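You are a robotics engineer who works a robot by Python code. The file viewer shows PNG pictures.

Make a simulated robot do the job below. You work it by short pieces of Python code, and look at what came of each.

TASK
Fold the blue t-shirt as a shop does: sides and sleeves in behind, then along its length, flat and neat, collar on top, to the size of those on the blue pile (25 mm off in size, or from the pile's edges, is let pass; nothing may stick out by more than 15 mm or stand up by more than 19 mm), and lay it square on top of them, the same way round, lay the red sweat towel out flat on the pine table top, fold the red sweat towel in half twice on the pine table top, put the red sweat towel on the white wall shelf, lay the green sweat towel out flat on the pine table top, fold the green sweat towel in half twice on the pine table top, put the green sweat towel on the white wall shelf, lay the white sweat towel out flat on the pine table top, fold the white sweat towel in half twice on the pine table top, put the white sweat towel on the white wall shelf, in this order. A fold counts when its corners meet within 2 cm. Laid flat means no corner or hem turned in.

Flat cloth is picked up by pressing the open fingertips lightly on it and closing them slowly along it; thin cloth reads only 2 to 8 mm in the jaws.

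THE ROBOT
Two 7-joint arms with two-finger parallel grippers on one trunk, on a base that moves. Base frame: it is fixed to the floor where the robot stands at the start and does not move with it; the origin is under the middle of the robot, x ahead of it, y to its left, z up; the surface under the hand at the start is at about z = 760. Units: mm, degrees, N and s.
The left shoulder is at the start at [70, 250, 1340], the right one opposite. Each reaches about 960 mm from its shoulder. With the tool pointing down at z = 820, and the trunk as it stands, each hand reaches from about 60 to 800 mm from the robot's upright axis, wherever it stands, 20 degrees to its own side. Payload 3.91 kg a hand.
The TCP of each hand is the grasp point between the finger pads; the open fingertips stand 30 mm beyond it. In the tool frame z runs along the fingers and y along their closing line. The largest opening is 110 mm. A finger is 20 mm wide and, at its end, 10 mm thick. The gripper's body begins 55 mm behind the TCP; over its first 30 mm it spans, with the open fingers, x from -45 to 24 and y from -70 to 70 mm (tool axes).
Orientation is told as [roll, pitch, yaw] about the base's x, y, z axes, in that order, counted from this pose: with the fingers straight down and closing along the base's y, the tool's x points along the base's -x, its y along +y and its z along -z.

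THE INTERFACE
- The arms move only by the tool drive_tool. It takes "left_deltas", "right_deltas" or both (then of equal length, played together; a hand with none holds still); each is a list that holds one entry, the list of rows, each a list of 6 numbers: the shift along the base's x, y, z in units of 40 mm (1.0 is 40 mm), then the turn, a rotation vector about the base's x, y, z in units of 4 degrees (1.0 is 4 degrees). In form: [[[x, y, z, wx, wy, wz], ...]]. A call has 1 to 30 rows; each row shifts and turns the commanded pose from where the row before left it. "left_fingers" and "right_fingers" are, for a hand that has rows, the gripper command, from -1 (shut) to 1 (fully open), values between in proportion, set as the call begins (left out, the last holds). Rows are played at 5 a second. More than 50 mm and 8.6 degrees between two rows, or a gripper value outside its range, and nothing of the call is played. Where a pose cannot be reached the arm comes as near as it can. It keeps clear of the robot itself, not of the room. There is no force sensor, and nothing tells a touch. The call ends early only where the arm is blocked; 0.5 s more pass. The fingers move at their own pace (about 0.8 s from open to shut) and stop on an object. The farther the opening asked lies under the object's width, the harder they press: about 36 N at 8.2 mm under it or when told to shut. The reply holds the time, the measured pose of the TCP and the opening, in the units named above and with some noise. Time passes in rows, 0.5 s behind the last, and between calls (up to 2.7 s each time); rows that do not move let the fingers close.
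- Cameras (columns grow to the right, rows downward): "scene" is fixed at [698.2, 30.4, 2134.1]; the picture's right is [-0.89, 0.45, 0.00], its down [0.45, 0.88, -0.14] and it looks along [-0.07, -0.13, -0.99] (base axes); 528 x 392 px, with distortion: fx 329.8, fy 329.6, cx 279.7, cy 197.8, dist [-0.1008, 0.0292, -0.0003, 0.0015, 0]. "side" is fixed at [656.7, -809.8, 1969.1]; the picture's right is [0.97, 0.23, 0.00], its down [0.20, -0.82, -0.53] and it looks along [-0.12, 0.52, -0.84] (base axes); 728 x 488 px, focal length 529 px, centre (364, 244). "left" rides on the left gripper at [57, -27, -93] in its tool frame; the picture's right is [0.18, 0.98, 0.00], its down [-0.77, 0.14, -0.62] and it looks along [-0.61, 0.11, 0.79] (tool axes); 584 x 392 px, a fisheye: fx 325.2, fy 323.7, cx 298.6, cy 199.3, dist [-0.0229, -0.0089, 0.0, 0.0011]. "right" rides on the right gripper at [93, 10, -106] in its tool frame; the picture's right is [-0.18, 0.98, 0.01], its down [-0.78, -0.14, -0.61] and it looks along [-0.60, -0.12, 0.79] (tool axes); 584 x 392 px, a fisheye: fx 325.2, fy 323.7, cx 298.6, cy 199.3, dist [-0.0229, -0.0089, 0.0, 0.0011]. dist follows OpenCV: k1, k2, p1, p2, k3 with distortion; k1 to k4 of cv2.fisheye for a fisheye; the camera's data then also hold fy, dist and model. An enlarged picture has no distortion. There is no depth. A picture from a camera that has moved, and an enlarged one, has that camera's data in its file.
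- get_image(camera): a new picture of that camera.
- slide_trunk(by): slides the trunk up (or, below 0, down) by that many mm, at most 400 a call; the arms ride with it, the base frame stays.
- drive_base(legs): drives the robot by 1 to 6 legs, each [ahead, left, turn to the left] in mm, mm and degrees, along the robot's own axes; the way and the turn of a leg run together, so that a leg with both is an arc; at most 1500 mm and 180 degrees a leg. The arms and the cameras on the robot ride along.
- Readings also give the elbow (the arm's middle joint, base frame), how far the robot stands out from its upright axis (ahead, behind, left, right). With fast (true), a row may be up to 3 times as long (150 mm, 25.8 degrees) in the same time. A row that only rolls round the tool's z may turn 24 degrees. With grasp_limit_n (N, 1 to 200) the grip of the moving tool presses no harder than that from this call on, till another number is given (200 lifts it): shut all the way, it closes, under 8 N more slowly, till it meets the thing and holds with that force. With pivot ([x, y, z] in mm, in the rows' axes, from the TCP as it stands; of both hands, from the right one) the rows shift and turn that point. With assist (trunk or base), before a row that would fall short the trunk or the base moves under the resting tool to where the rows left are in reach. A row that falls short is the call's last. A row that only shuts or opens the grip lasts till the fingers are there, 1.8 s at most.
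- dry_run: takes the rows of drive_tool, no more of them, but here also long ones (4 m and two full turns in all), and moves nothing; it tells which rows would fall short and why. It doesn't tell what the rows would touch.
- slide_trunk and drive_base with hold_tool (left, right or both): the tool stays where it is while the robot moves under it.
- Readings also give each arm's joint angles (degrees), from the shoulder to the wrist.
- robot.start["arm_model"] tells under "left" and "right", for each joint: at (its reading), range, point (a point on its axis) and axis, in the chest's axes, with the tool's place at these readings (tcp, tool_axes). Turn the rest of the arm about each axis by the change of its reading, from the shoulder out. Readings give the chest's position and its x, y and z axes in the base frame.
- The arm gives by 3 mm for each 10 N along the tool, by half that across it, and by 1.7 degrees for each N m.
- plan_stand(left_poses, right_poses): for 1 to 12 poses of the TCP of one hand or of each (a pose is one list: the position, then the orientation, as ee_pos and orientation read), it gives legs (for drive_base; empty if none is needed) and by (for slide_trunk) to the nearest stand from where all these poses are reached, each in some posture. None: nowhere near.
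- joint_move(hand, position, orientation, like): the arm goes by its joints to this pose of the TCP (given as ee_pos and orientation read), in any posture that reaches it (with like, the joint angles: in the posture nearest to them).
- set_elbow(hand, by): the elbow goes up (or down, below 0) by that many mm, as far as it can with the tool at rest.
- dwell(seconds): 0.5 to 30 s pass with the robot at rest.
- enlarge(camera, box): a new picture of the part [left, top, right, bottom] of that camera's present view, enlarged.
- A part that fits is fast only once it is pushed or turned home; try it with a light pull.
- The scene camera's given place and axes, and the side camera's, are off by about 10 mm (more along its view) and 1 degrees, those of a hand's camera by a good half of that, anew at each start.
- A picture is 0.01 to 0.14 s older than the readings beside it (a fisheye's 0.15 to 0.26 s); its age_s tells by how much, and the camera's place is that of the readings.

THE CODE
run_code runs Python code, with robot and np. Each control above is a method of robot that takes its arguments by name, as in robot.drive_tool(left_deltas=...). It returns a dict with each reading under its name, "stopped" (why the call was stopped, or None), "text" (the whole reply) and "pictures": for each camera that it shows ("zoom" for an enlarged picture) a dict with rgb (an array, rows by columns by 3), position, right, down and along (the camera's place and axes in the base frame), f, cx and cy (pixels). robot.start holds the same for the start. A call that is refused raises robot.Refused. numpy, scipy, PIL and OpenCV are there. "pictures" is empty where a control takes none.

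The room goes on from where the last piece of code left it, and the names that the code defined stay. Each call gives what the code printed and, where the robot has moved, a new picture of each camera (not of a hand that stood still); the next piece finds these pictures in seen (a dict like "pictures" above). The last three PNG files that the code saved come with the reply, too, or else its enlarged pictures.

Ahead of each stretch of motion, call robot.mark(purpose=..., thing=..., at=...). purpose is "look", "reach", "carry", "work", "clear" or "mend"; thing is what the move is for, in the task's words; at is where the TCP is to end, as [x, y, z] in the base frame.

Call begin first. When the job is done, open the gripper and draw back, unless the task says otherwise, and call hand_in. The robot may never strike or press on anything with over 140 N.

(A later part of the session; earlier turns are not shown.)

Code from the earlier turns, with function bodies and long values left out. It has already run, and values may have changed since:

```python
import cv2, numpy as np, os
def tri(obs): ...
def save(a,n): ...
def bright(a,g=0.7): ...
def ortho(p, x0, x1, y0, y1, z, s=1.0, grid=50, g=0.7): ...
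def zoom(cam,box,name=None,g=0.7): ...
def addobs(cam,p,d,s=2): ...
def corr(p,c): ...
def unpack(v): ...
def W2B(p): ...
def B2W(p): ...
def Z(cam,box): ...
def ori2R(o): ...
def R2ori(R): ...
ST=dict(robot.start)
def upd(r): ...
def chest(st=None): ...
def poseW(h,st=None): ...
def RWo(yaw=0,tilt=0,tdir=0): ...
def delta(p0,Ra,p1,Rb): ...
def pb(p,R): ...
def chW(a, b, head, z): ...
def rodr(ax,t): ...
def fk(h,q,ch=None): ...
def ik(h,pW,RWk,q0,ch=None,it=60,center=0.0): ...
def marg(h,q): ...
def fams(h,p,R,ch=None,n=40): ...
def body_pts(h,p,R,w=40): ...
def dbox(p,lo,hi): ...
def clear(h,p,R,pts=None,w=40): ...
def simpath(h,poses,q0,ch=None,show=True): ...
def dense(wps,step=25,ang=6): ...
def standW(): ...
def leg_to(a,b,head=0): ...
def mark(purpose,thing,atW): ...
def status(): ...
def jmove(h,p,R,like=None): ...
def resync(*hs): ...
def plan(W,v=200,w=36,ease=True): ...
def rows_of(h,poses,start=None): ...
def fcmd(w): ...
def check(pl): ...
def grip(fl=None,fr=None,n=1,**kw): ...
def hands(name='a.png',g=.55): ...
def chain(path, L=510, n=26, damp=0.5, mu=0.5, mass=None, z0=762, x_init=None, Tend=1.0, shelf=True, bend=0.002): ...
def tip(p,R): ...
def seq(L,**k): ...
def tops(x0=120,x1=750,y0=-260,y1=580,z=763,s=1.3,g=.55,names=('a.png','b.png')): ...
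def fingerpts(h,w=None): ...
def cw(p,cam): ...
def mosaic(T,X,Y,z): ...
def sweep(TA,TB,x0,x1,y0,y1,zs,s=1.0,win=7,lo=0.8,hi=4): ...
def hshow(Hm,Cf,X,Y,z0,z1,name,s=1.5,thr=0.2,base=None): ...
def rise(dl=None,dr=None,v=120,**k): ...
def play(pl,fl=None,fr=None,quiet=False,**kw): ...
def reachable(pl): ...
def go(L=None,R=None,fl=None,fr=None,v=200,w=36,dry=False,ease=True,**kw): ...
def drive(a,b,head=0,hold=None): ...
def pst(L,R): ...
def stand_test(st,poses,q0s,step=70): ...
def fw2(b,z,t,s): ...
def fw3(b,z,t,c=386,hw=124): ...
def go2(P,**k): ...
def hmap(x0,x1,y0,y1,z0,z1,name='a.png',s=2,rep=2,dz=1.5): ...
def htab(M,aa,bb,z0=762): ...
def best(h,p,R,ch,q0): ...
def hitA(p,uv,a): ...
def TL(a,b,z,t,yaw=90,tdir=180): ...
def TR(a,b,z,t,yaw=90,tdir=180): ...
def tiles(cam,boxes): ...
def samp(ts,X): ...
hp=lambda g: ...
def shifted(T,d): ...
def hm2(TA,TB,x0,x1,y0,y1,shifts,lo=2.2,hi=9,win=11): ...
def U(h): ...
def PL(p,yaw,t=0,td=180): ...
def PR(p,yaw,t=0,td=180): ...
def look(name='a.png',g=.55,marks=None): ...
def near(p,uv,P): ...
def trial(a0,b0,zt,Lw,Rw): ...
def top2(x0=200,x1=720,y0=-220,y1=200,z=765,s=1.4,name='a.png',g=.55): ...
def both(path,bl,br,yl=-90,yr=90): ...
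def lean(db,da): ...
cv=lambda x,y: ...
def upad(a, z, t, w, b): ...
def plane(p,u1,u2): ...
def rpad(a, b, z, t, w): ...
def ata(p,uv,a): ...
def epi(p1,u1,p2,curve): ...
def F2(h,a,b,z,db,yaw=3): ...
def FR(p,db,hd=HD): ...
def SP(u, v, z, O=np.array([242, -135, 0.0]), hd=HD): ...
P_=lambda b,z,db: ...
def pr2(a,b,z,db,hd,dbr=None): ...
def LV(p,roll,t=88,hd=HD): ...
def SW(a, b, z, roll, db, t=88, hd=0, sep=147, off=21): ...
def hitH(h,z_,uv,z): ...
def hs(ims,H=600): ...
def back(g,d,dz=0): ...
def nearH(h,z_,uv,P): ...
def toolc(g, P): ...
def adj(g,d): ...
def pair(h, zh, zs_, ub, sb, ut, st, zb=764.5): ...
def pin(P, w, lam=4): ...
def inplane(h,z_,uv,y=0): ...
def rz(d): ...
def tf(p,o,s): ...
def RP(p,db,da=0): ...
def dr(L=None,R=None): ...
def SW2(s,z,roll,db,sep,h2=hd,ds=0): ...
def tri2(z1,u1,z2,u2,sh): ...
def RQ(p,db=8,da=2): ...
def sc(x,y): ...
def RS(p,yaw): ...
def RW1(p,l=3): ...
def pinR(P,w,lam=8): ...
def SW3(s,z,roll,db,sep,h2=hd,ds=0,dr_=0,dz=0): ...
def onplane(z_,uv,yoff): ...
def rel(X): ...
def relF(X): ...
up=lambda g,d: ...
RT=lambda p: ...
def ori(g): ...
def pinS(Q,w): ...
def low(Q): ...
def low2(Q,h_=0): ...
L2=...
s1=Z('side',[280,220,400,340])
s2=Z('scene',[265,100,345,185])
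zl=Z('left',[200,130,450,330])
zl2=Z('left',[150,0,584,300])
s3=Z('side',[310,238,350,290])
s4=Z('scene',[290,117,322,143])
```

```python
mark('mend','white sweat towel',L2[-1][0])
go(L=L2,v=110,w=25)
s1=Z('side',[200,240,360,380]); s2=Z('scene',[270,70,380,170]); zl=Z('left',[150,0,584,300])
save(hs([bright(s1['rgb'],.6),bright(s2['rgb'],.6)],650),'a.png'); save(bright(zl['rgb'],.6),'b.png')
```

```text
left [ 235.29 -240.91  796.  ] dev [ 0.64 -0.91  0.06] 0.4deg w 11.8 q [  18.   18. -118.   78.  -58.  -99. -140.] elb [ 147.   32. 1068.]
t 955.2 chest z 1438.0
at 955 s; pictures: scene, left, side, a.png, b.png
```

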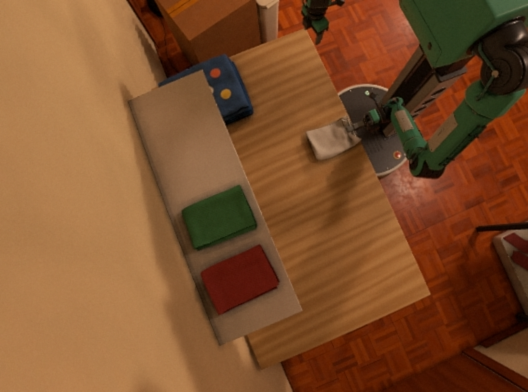

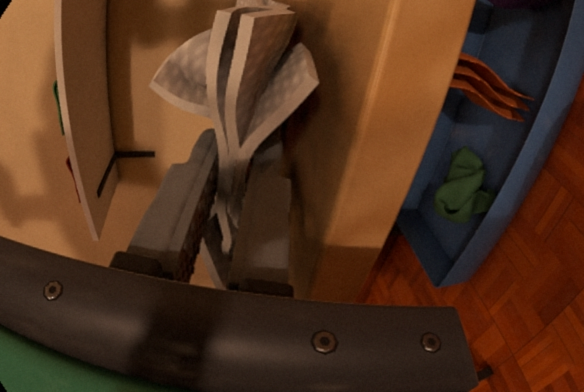

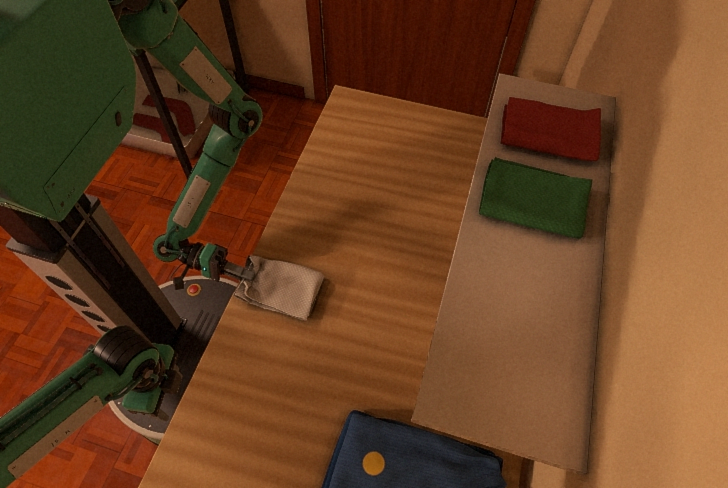

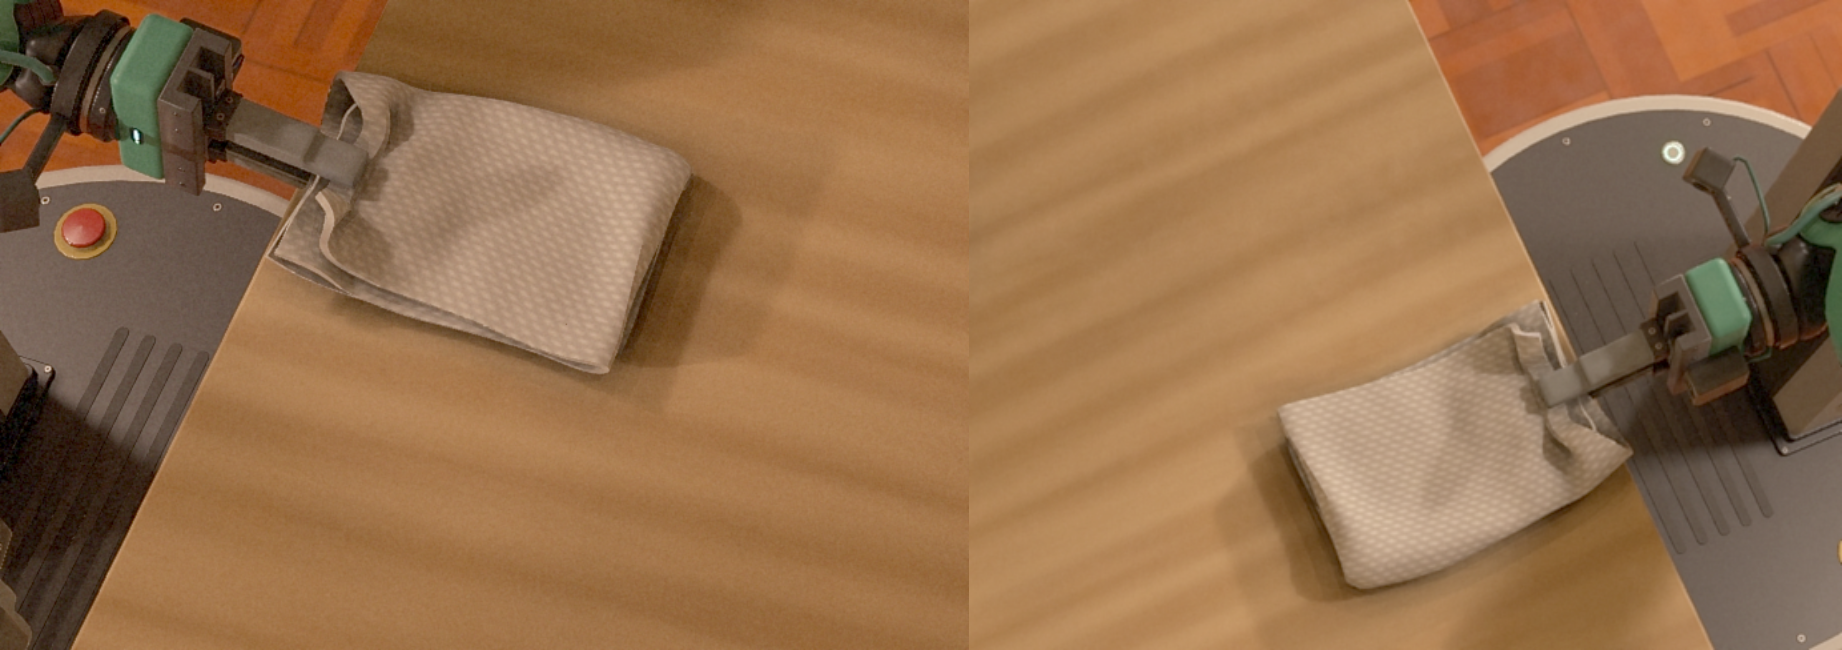

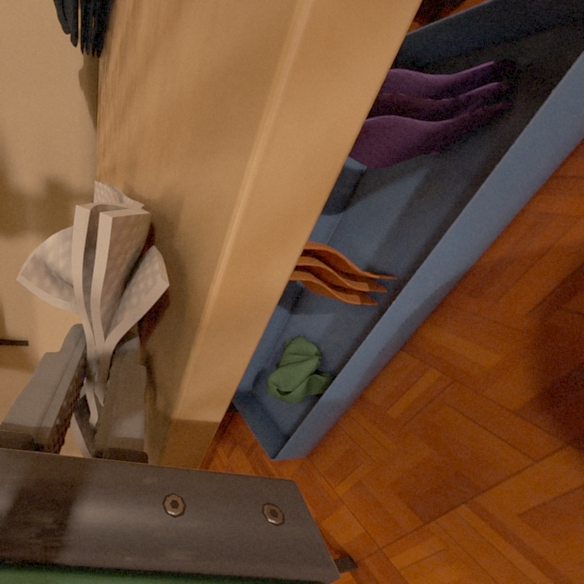

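```python
s3=Z('side',[228,250,276,312]); s4=Z('scene',[332,110,370,148])
save(hs([bright(s3['rgb'],.6),bright(s4['rgb'],.6)],700),'a.png')
zl=Z('left',[130,0,350,280]); save(cv2.rotate(bright(zl['rgb'],.6),cv2.ROTATE_90_CLOCKWISE),'b.png')
```

```text
at 955 s; pictures: a.png, b.png
```

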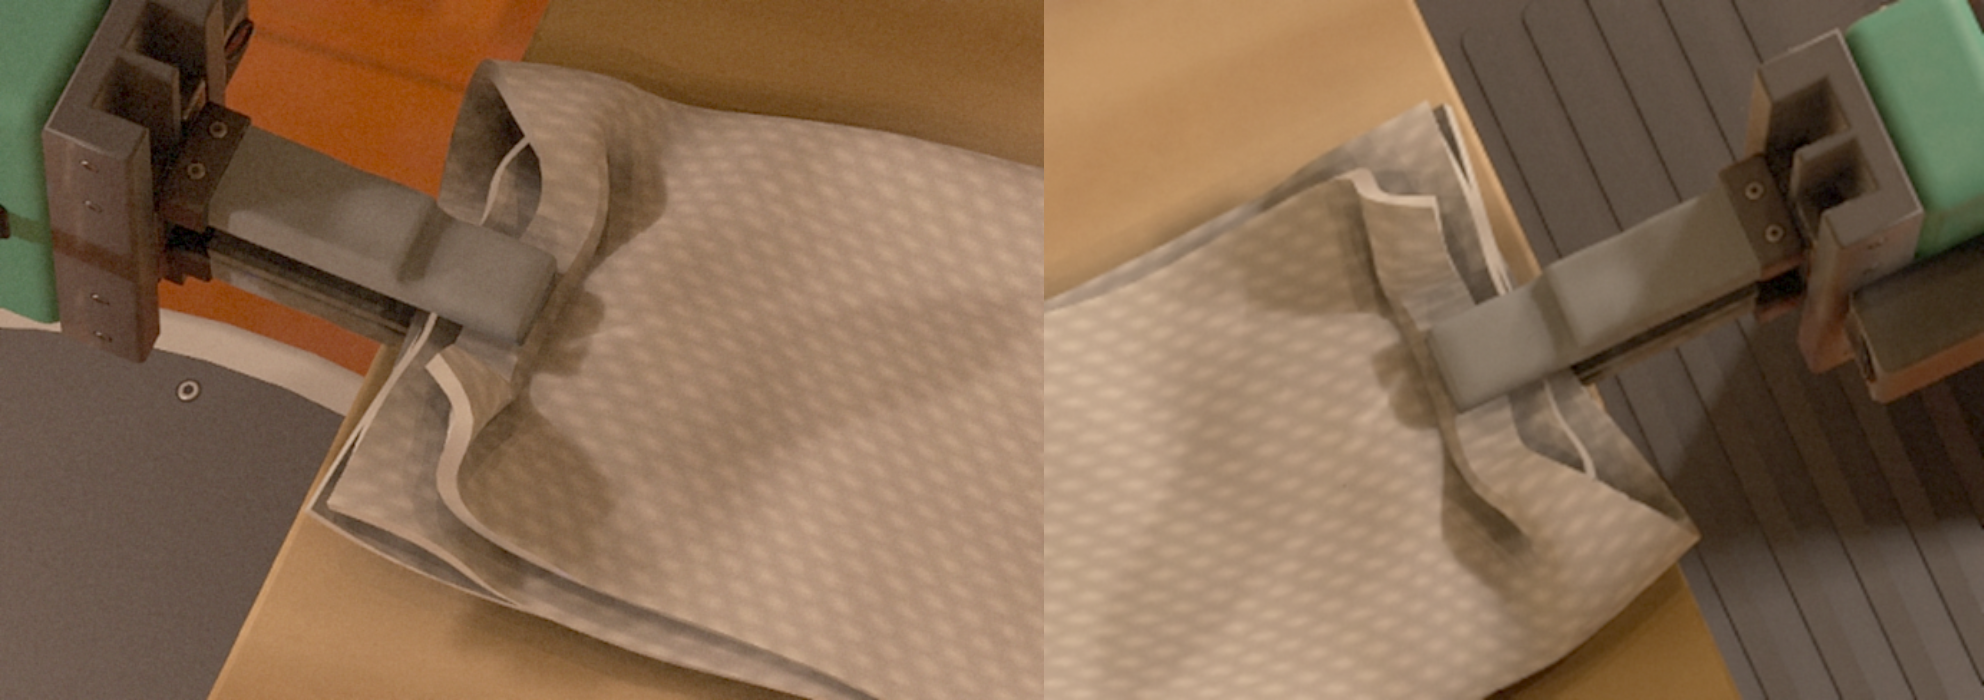

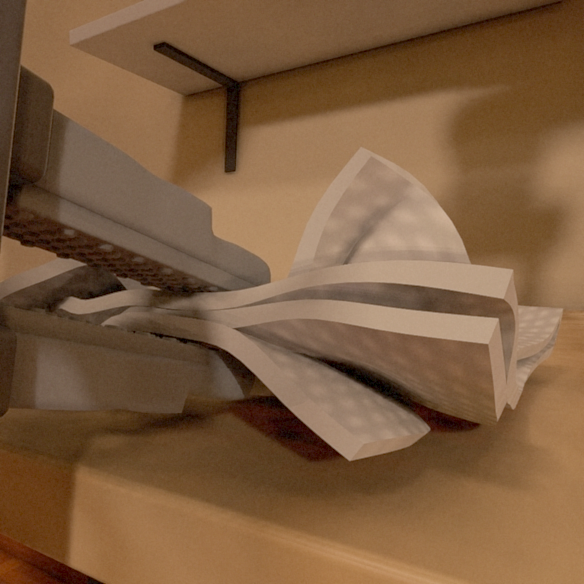

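```python
E=LV([196,-240,792],180,82,0)
mark('clear','white sweat towel',E[0])
go(L=[LV([263,-240,790],180,78,0)],fl=29,v=8,w=10)
go(L=[LV([235,-240,790],180,79,0),E],v=60,w=20)
robot.dwell(seconds=1.0)
s1=Z('side',[215,245,335,335]); s2=Z('scene',[295,100,375,170]); zl=Z('left',[100,0,400,280])
save(hs([bright(s1['rgb'],.6),bright(s2['rgb'],.6)],650),'a.png'); save(cv2.rotate(bright(zl['rgb'],.6),cv2.ROTATE_90_CLOCKWISE),'b.png')
```

```text
left [ 234.2  -240.98  800.1 ] dev [ 0.54 -0.98  0.16] 0.5deg w 28.9 q [  18.   18. -118.   79.  -58.  -99. -141.] elb [ 148.   35. 1069.]
t 956.7 chest z 1438.0
left [ 167.08 -241.41  800.7 ] dev [ 0.79 -1.41  0.82] 0.5deg w 28.9 q [   8.   18. -113.   75.  -70. -102. -142.] elb [  85.   32. 1056.]
t 958.4 chest z 1439.1
at 960 s; pictures: scene, left, side, a.png, b.png
```

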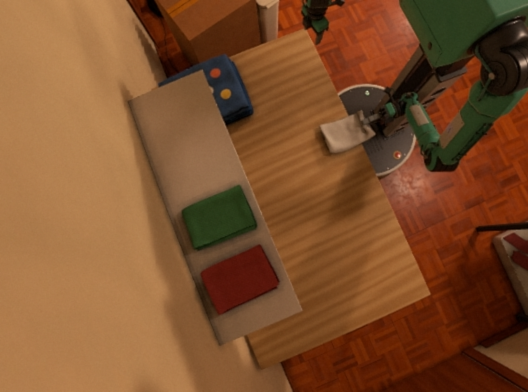

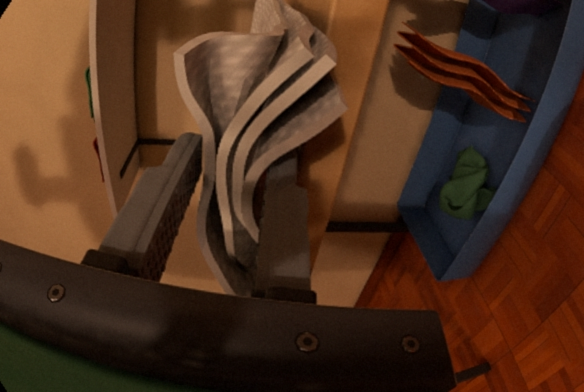

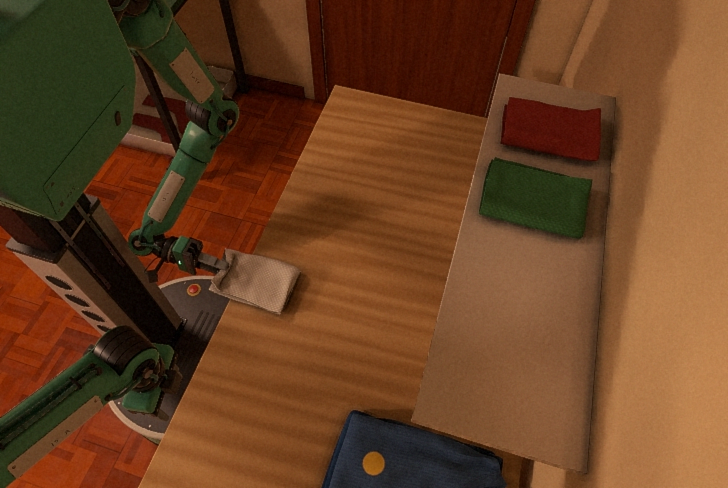

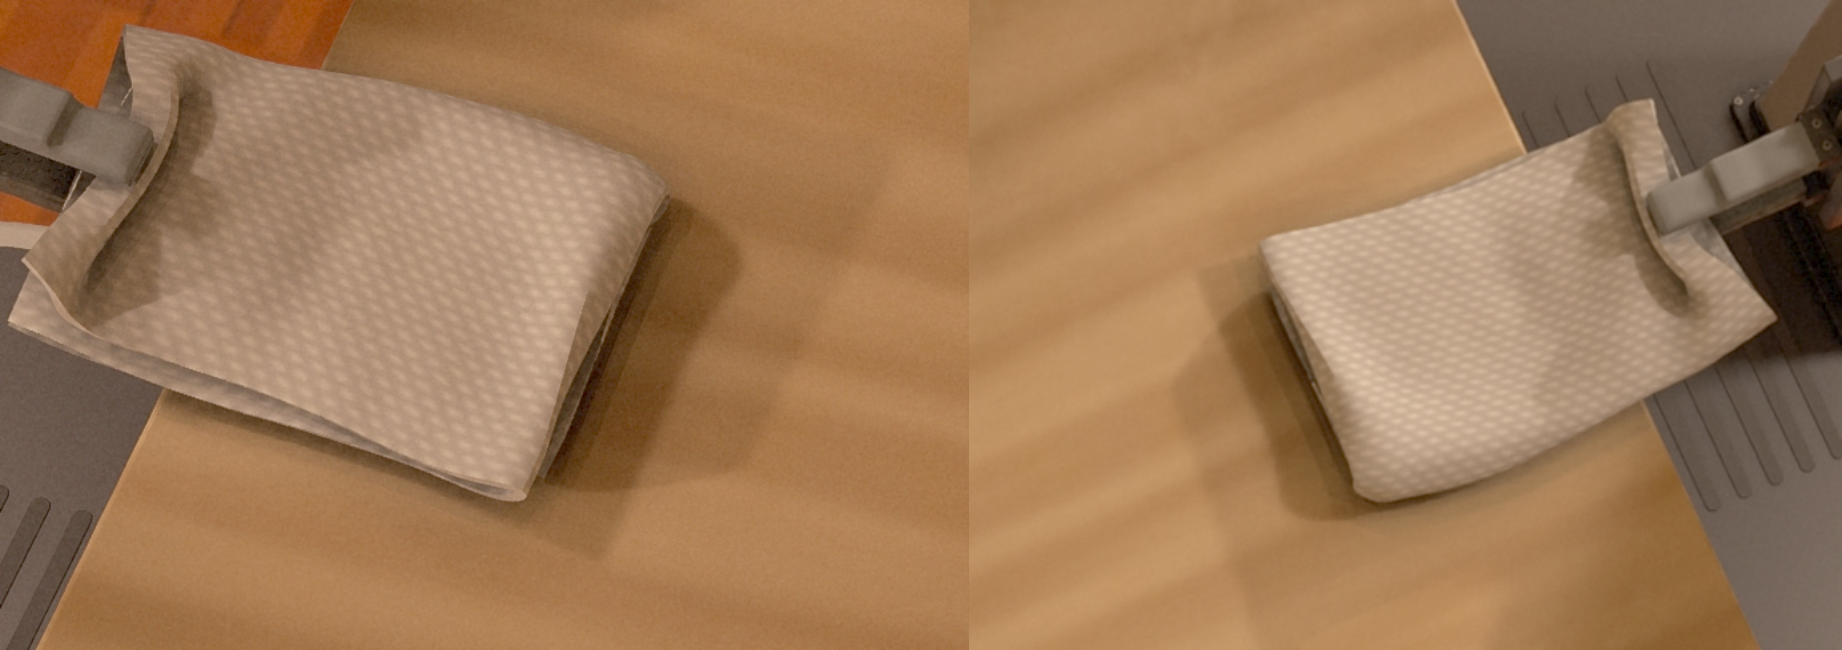

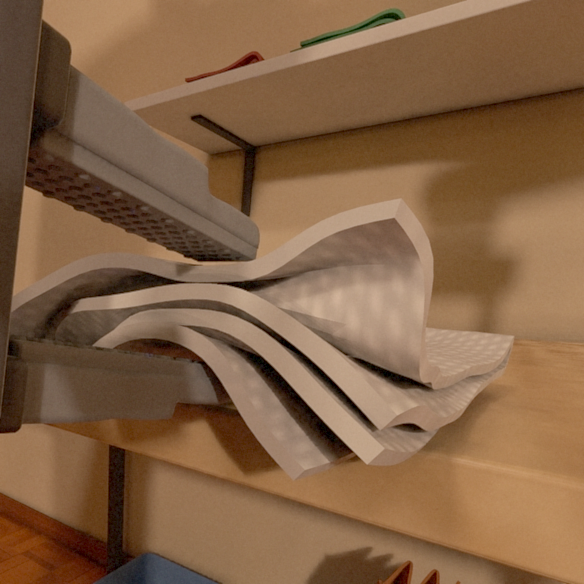

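```python
s3=Z('side',[204,244,252,304]); s4=Z('scene',[348,104,384,142])
save(hs([bright(s3['rgb'],.6),bright(s4['rgb'],.6)],700),'a.png')
zl=Z('left',[160,0,350,190]); save(cv2.rotate(bright(zl['rgb'],.6),cv2.ROTATE_90_CLOCKWISE),'b.png')
a_,b_=top2(120,440,-360,-130,z=785,s=2.6,name='c.png')
```

```text
at 960 s; pictures: a.png, b.png, c.png
```

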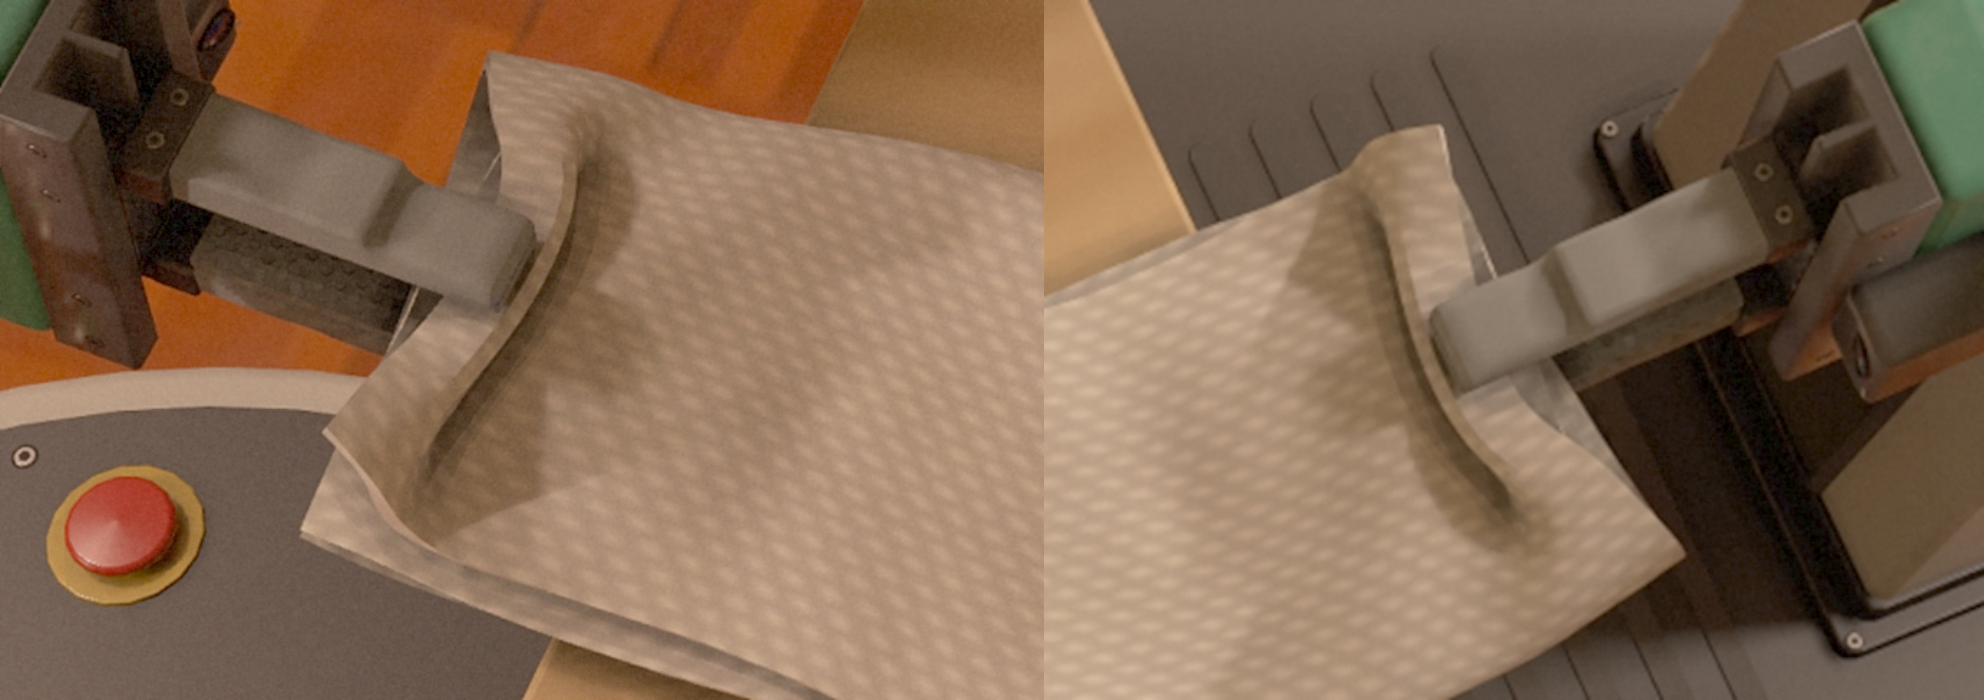

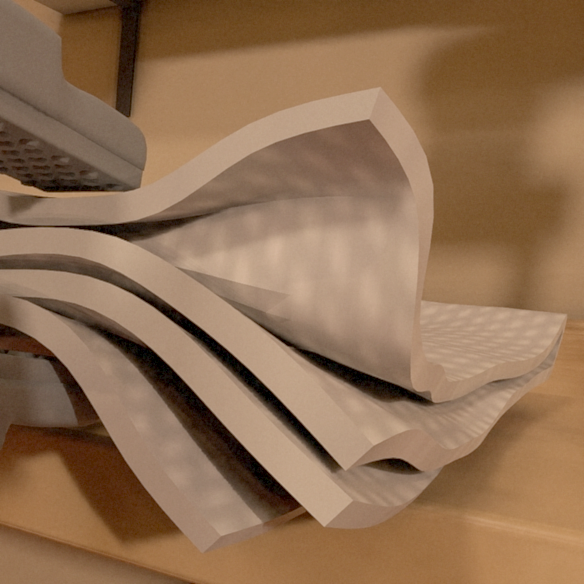

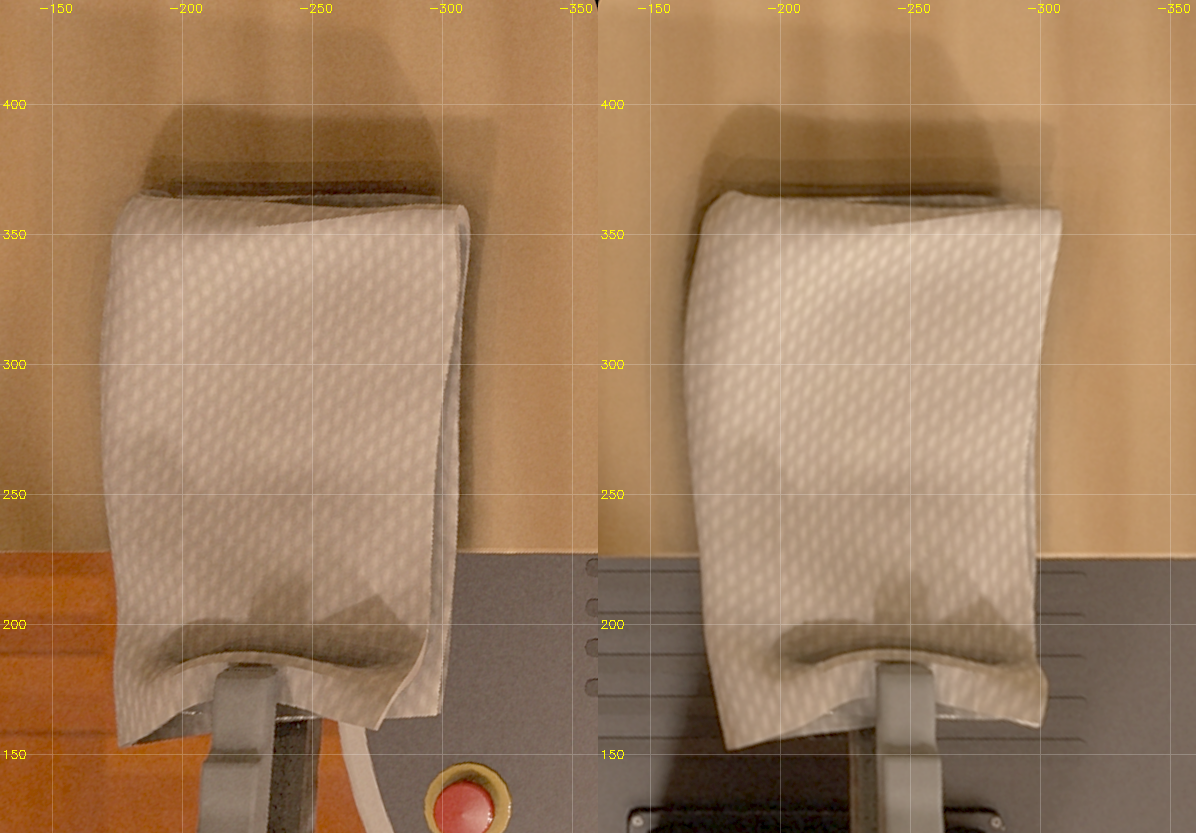

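```python
E=LV([198,-240,808],180,82,0)
mark('mend','white sweat towel',E[0])
go(L=[E],fl=72,v=60,w=10)
robot.dwell(seconds=1.5)
s1=Z('side',[200,240,320,330]); s2=Z('scene',[310,95,390,165]); zl=Z('left',[130,0,430,280])
save(hs([bright(s1['rgb'],.6),bright(s2['rgb'],.6)],650),'a.png'); save(cv2.rotate(bright(zl['rgb'],.6),cv2.ROTATE_90_CLOCKWISE),'b.png')
```

```text
left [ 169.35 -240.96  816.6 ] dev [ 1.06 -0.96  0.72] 0.2deg w 72.5 q [   7.   20. -110.   79.  -73. -101. -145.] elb [  76.   46. 1059.]
t 960.4 chest z 1438.4
at 962 s; pictures: scene, left, side, a.png, b.png
```

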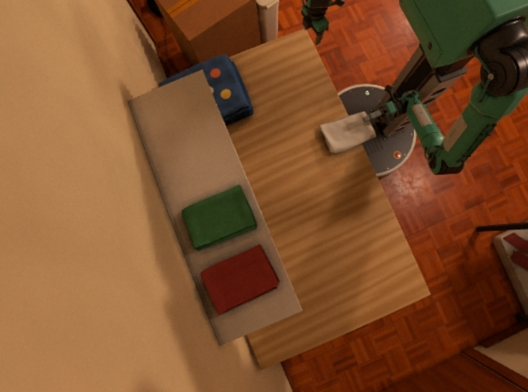

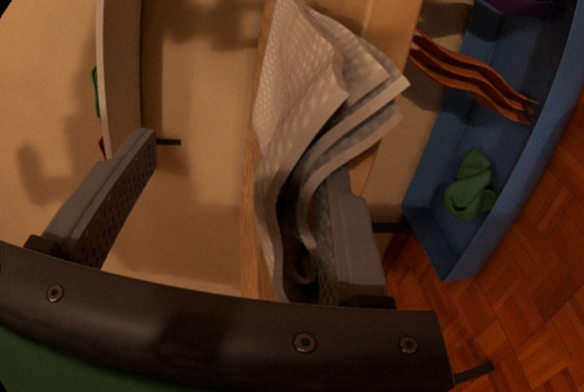

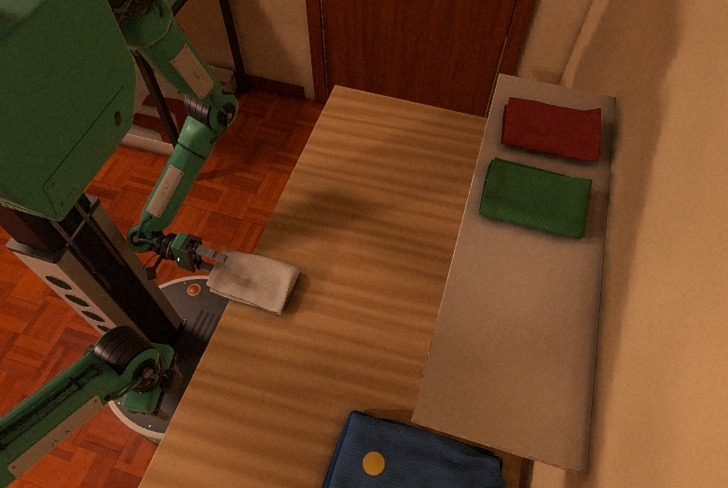

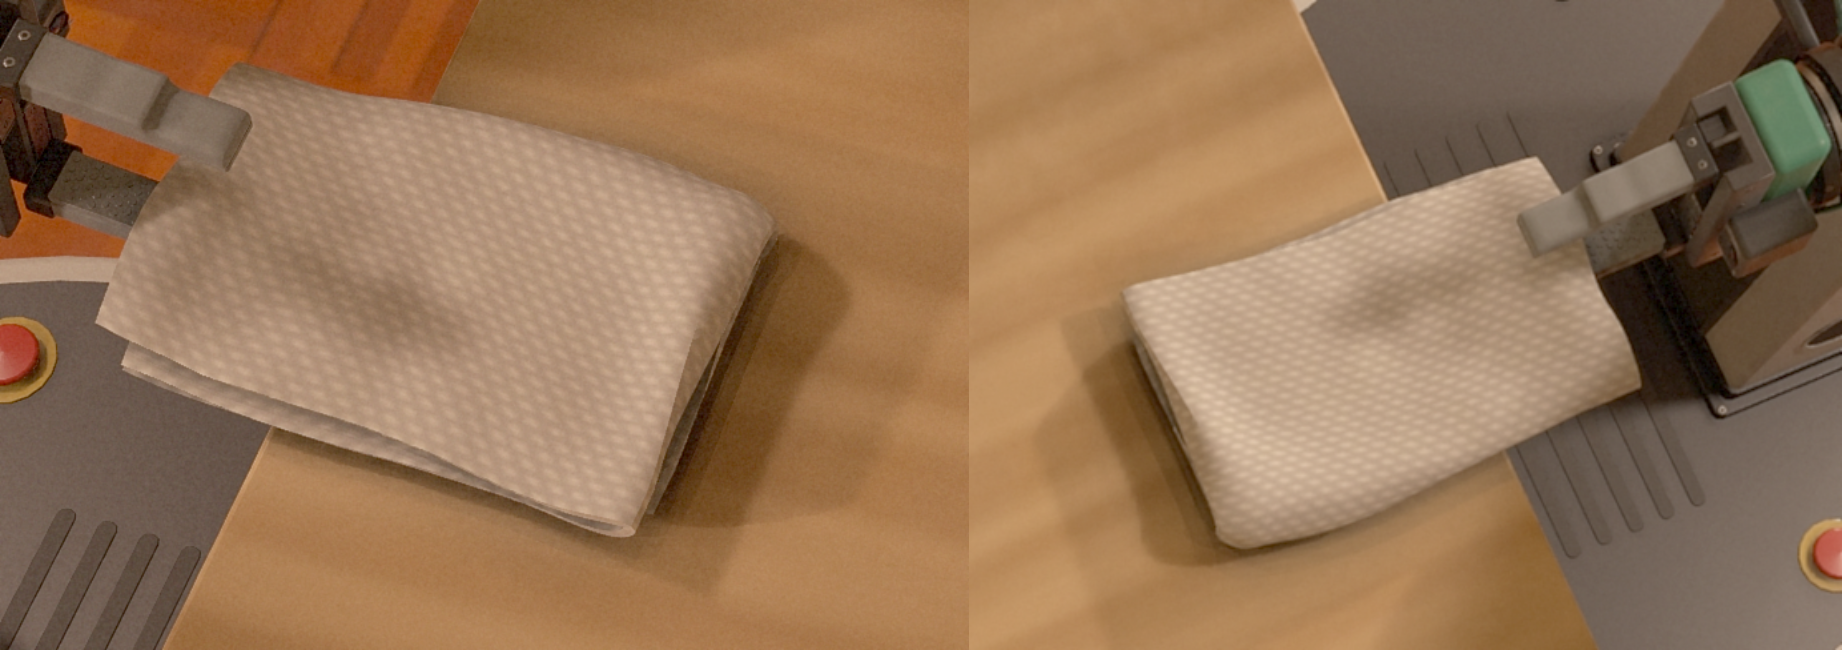

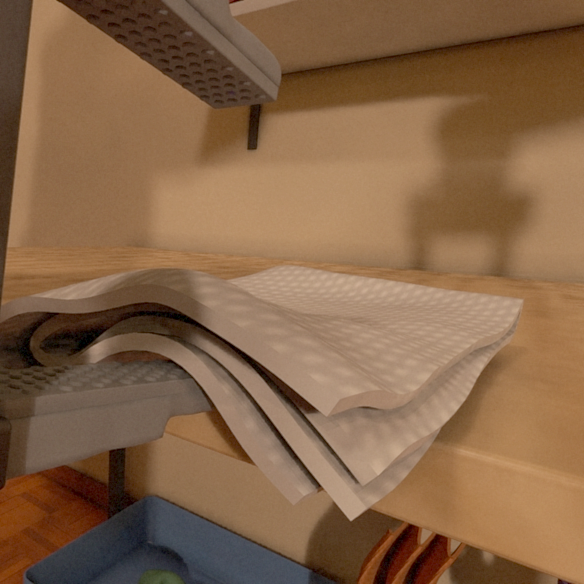

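```python
s3=Z('side',[202,274,232,302]); s4=Z('scene',[356,104,378,124]); zl=Z('left',[290,30,440,180])
save(hs([bright(s3['rgb'],.6),bright(s4['rgb'],.6)],488),'a.png'); save(bright(zl['rgb'],.6),'b.png')
print(s3['rgb'].shape,s4['rgb'].shape)
a_,b_=top2(120,440,-360,-130,z=775,s=2.6,name='c.png')
```

```text
(488, 728, 3) (393, 528, 3)
at 962 s; pictures: a.png, b.png, c.png
```

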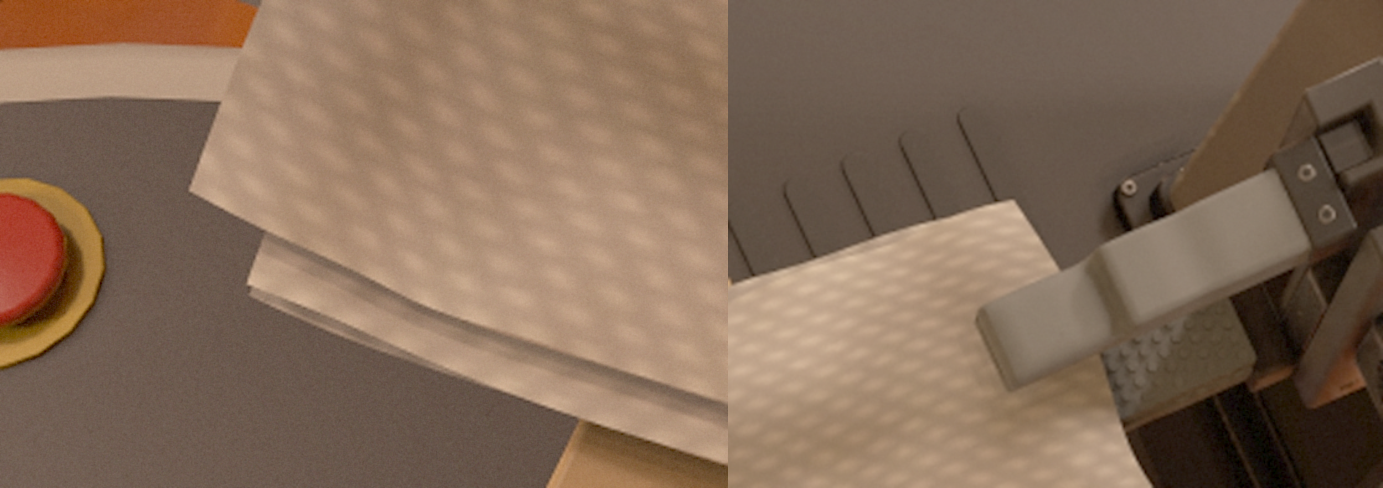

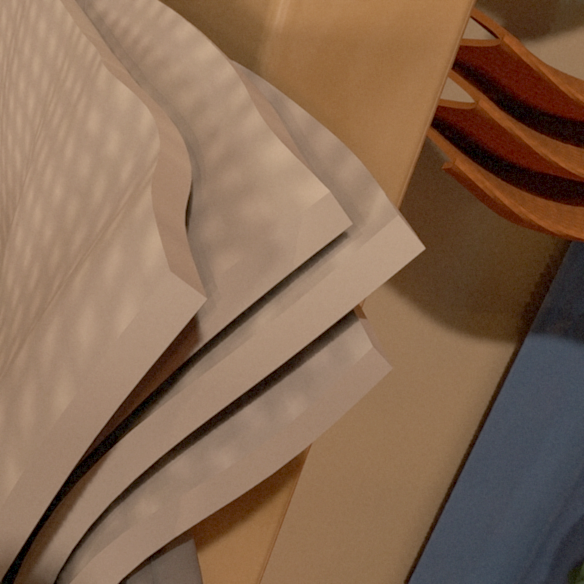

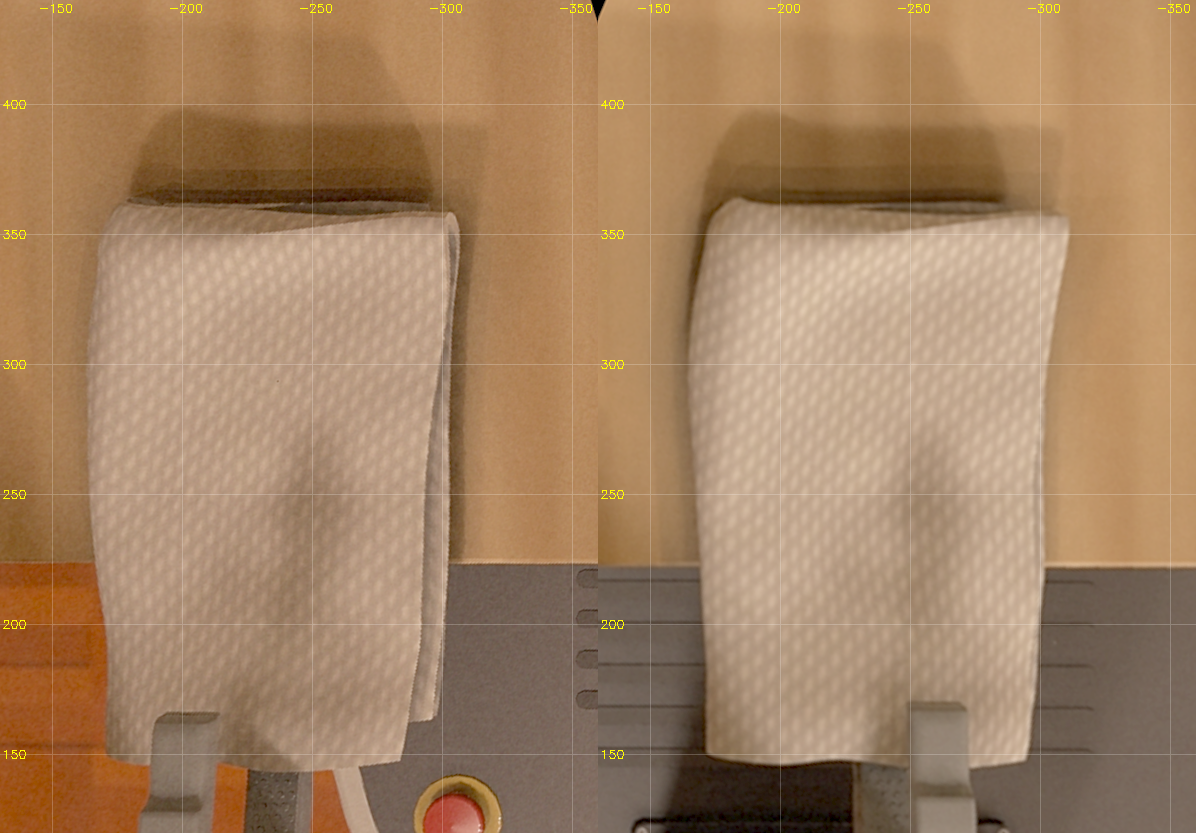

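```python
for n,uz,us in[('C1',(188,285),(190,190)),('C2',(332,216),(248,285)),('C3',(410,228),(250,295))]:
    print(n,tri([(zl,uz),(s3,us)]))
print(tri([(s4,(1015-728,201)) ,(s3,(190,190))]), tri([(s4,((1015-728)*393/488,201*393/488)) ,(s3,(190,190))]))
print(zl['position'],poseW('left'))
for a in(150,155,160,165,170): print(a,ata(zl,(378,343),a))
s5=Z('side',[268,296,298,320]); s6=Z('scene',[312,118,334,140])
save(hs([bright(s5['rgb'],.6),bright(s6['rgb'],.6)],600),'a.png')
```

```text
C1 (array([ 153.83, -290.7 ,  786.11]), [array([-19.5,  28.5]), array([-2.7, 15.4])])
C2 (array([ 162.75, -296.16,  771.86]), [array([-8.6, 12. ]), array([-2. ,  6.6])])
C3 (array([ 161.17, -295.97,  765.87]), [array([-14.2,  18.4]), array([-3.4, 10.2])])
(array([ 136.52, -277.94,  761.95]), [array([-13.4,   8.3]), array([-28.1, -10.6])]) (array([ 154.13, -289.5 ,  789.67]), [array([-1.5,  1. ]), array([-3.2, -1.2])])
[  80.95 -316.15  811.67] (array([ 169.35, -240.96,  816.6 ]), array([[-0.  , -0.14,  0.99],
       [-1.  ,  0.  , -0.  ],
       [-0.  , -0.99, -0.14]]))
150 [ 150.   -291.81  770.72]
155 [ 155.   -290.05  767.75]
160 [ 160.   -288.28  764.79]
165 [ 165.   -286.52  761.82]
170 [ 170.   -284.76  758.85]
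at 962 s; pictures: a.png
```

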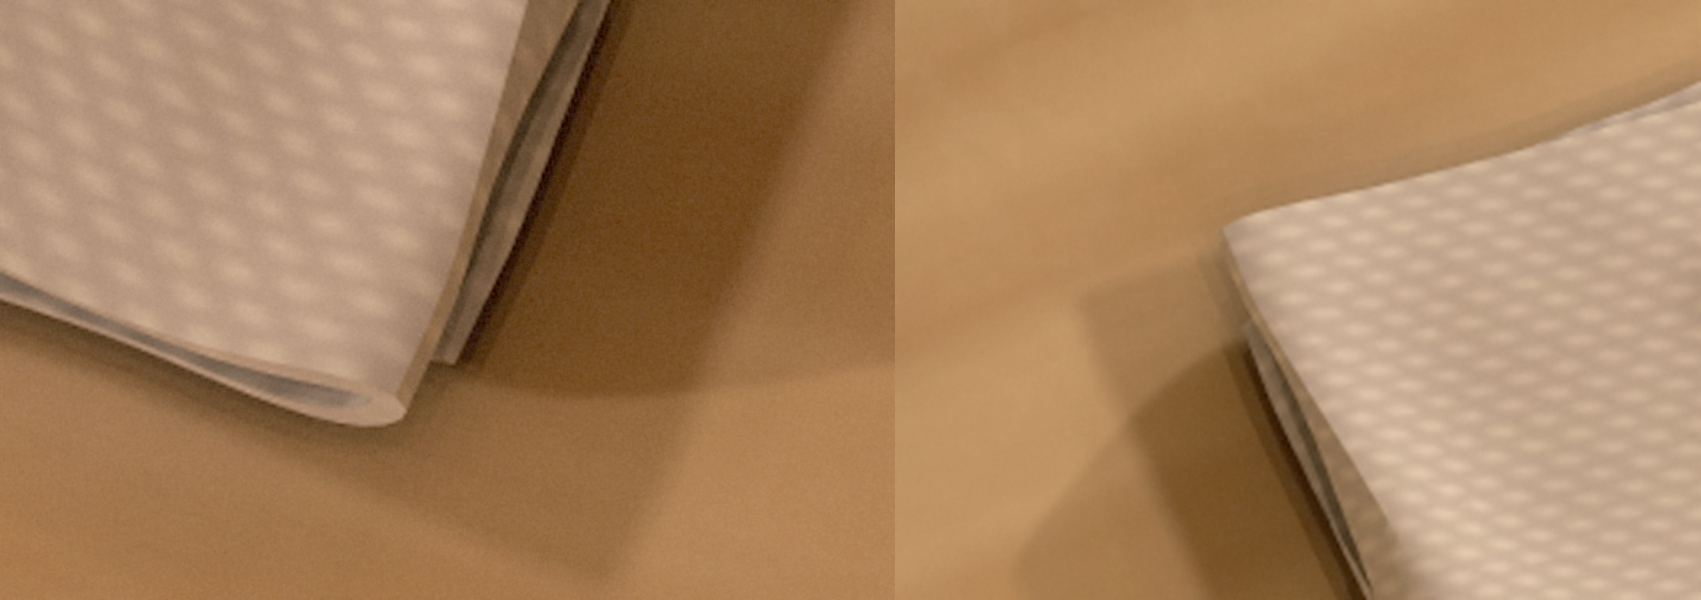

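```python
k=488/600; k2=393/600
print(tri([(s5,(403*k,410*k)),(s6,((1225-895)*k2,232*k2))]))
print(tri([(s5,(455*k,363*k)),(s6,((1247-895)*k2,325*k2))]))
print([ (j['range']) for j in robot.start['arm_model']['left']['joints']] if 'joints' in robot.start['arm_model']['left'] else robot.start['arm_model']['left'])
def shelfpath(roll,b0=-240,bS=-262,hd=10):
    up=[LV([215,b0,790],roll,84,0),LV([240,b0,845],roll,82,0),LV([295,b0,935],roll,76,0),LV([385,b0,1040],roll,72,0),LV([540,b0-8,1230],roll,70,0),LV([620,b0-14,1335],roll,70,0),LV([800,bS,1350],roll,70,hd/2),LV([915,bS,1330],roll,70,hd)]
    ld=[LV([930,bS,1312],roll,70,hd),LV([880,bS,1298],roll,71,hd),LV([830,bS,1272],roll,72,hd*.8),LV([785,bS,1230],roll,74,hd*.5),LV([755,bS,1180],roll,76,hd*.2),LV([745,bS,1141],roll,78,0)]
    return up,ld
up,ld=shelfpath(180)
print(dr(L=up+ld))
t=robot.dry_run(left_deltas=[rows_of('left',up+ld)])['text']; print(t)
```

```text
(array([ 360.07, -306.43,  785.  ]), [array([-6., -2.]), array([-2.8,  1.6])])
(array([ 359.11, -291.73,  767.51]), [array([-3.9, -1.3]), array([-1.8,  1. ])])
{'at': [110.78, 5.01, -75.27, 85.06, -70.26, 106.96, -94.51], 'range': [[-66.0, 170.0], [-23.0, 147.0], [-147.0, 147.0], [2.0, 144.0], [-164.0, 164.0], [-115.0, 115.0], [-172.0, 172.0]], 'point': [[65.9, 176.9, 0.2], [65.9, 252.5, 0.1], [177.5, 263.1, 42.8], [437.7, 268.4, 147.9], [464.4, 159.1, 190.0], [481.5, -80.3, 265.2], [482.1, -80.7, 210.2]], 'axis': [[0.0, -1.0, 0.0019], [-0.3577, 0.0017, 0.9338], [-0.9303, -0.0879, -0.3562], [0.3667, -0.2549, -0.8948], [-0.0681, 0.9518, -0.2991], [0.9972, 0.0745, 0.01], [-0.0105, 0.007, 0.9999]], 'slides': [False, False, False, False, False, False, False], 'tcp': [483.5, -81.7, 75.2], 'tool_axes': [[-0.9999, 0.0042, -0.0106], [0.0043, 1.0, -0.0069], [0.0105, -0.007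, -0.9999]]}
(17, 'every row is in reach')
every row is in reach
at 962 s; pictures: scene, side
```

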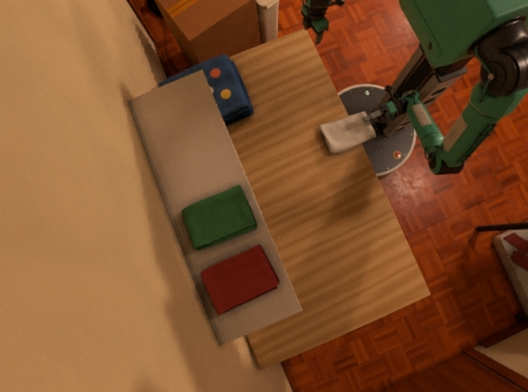

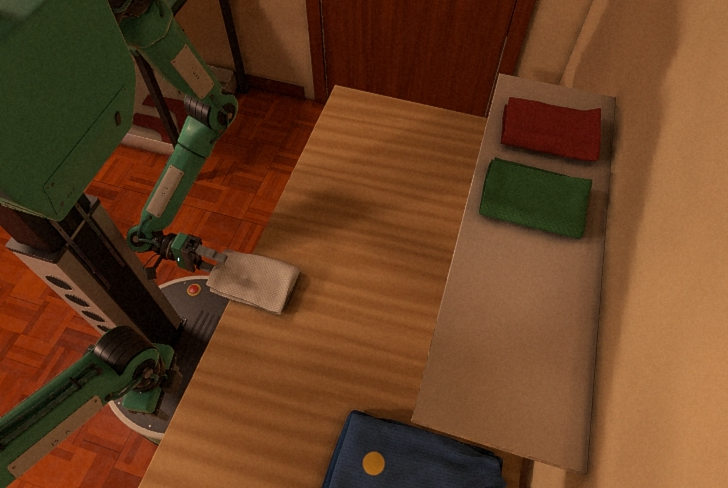

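```python
up=[LV([207,-240,830],180,82,0),LV([245,-240,905],180,78,0),LV([310,-241,975],180,74,0),LV([390,-243,1055],180,72,2),LV([530,-250,1225],180,70,6),LV([625,-256,1335],180,68,10),LV([790,-266,1350],180,67,16),LV([900,-272,1338],180,66,22)]
ld=[LV([942,-272,1318],180,66,24),LV([890,-266,1303],180,68,20),LV([838,-258,1274],180,71,14),LV([795,-250,1230],180,74,8),LV([772,-245,1180],180,76,3),LV([765,-242,1141],180,78,0)]
print(dr(L=up+ld))
pl=plan({'left':up+ld},200,40)['left']
o=simpath('left',pl,ST['left_joint angles'])
for i in range(0,len(o),4): print(np.round(pl[i][0]),np.round(o[i][0]),round(o[i][1],1),round(o[i][2]),np.round(o[i][3]),np.round(o[i][4]))
```

```text
(17, 'left hand would fall short: row 13 (row 13: joint 3, 7 at its end (1 is at the shoulder); short by 33.0 mm and 2.0 degrees; another posture of the arm reaches the last pose; with assist the robot looks for a place from which the rows are in reach)')
left err 153 margin 1 clear shelf/wall/table [-1.64 41.28 79.77] q end [  83.07   19.69 -118.64   85.12   -5.16  -65.41 -150.97] elbow [ 414.83   44.03 1383.39]
[ 176. -240.  834.] [  -4.   24.  -92.   83.  -86.  -90. -149.] 0.0 23 [  12.   68. 1065.] [564. 782.  80.]
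[ 259. -241.  965.] [   8.   32.  -93.  113.  -69.  -89. -171.] 0.0 1 [  84.  121. 1092.] [439. 696. 155.]
[ 370. -244. 1077.] [  49.   28. -113.  127.  -33. -109. -166.] 0.0 6 [ 304.   96. 1194.] [314. 584. 268.]
[ 469. -251. 1199.] [  87.   21. -121.  130.    7. -108. -148.] 0.0 7 [ 416.   50. 1409.] [235. 484. 391.]
[ 568. -258. 1331.] [ 115.   18. -122.  121.   35.  -89. -147.] 0.0 23 [ 391.   33. 1590.] [222. 384. 526.]
[ 710. -269. 1364.] [ 114.   12. -122.   94.   43.  -74. -158.] 0.0 14 [ 400.   -6. 1591.] [207. 242. 560.]
[ 868. -282. 1355.] [ 108.   -9. -143.   46.   70.  -53. -171.] 2.2 1 [ 414. -151. 1548.] [196.  83. 553.]
[ 822. -267. 1296.] [ 101.    5. -124.   67.   35.  -63. -162.] 0.0 10 [ 431.  -53. 1504.] [131. 130. 488.]
[ 738. -244. 1170.] [  86.   19. -120.   86.   -0.  -66. -151.] 0.0 21 [ 419.   38. 1405.] [ 18. 218. 355.]
at 962 s; pictures: scene, side
```

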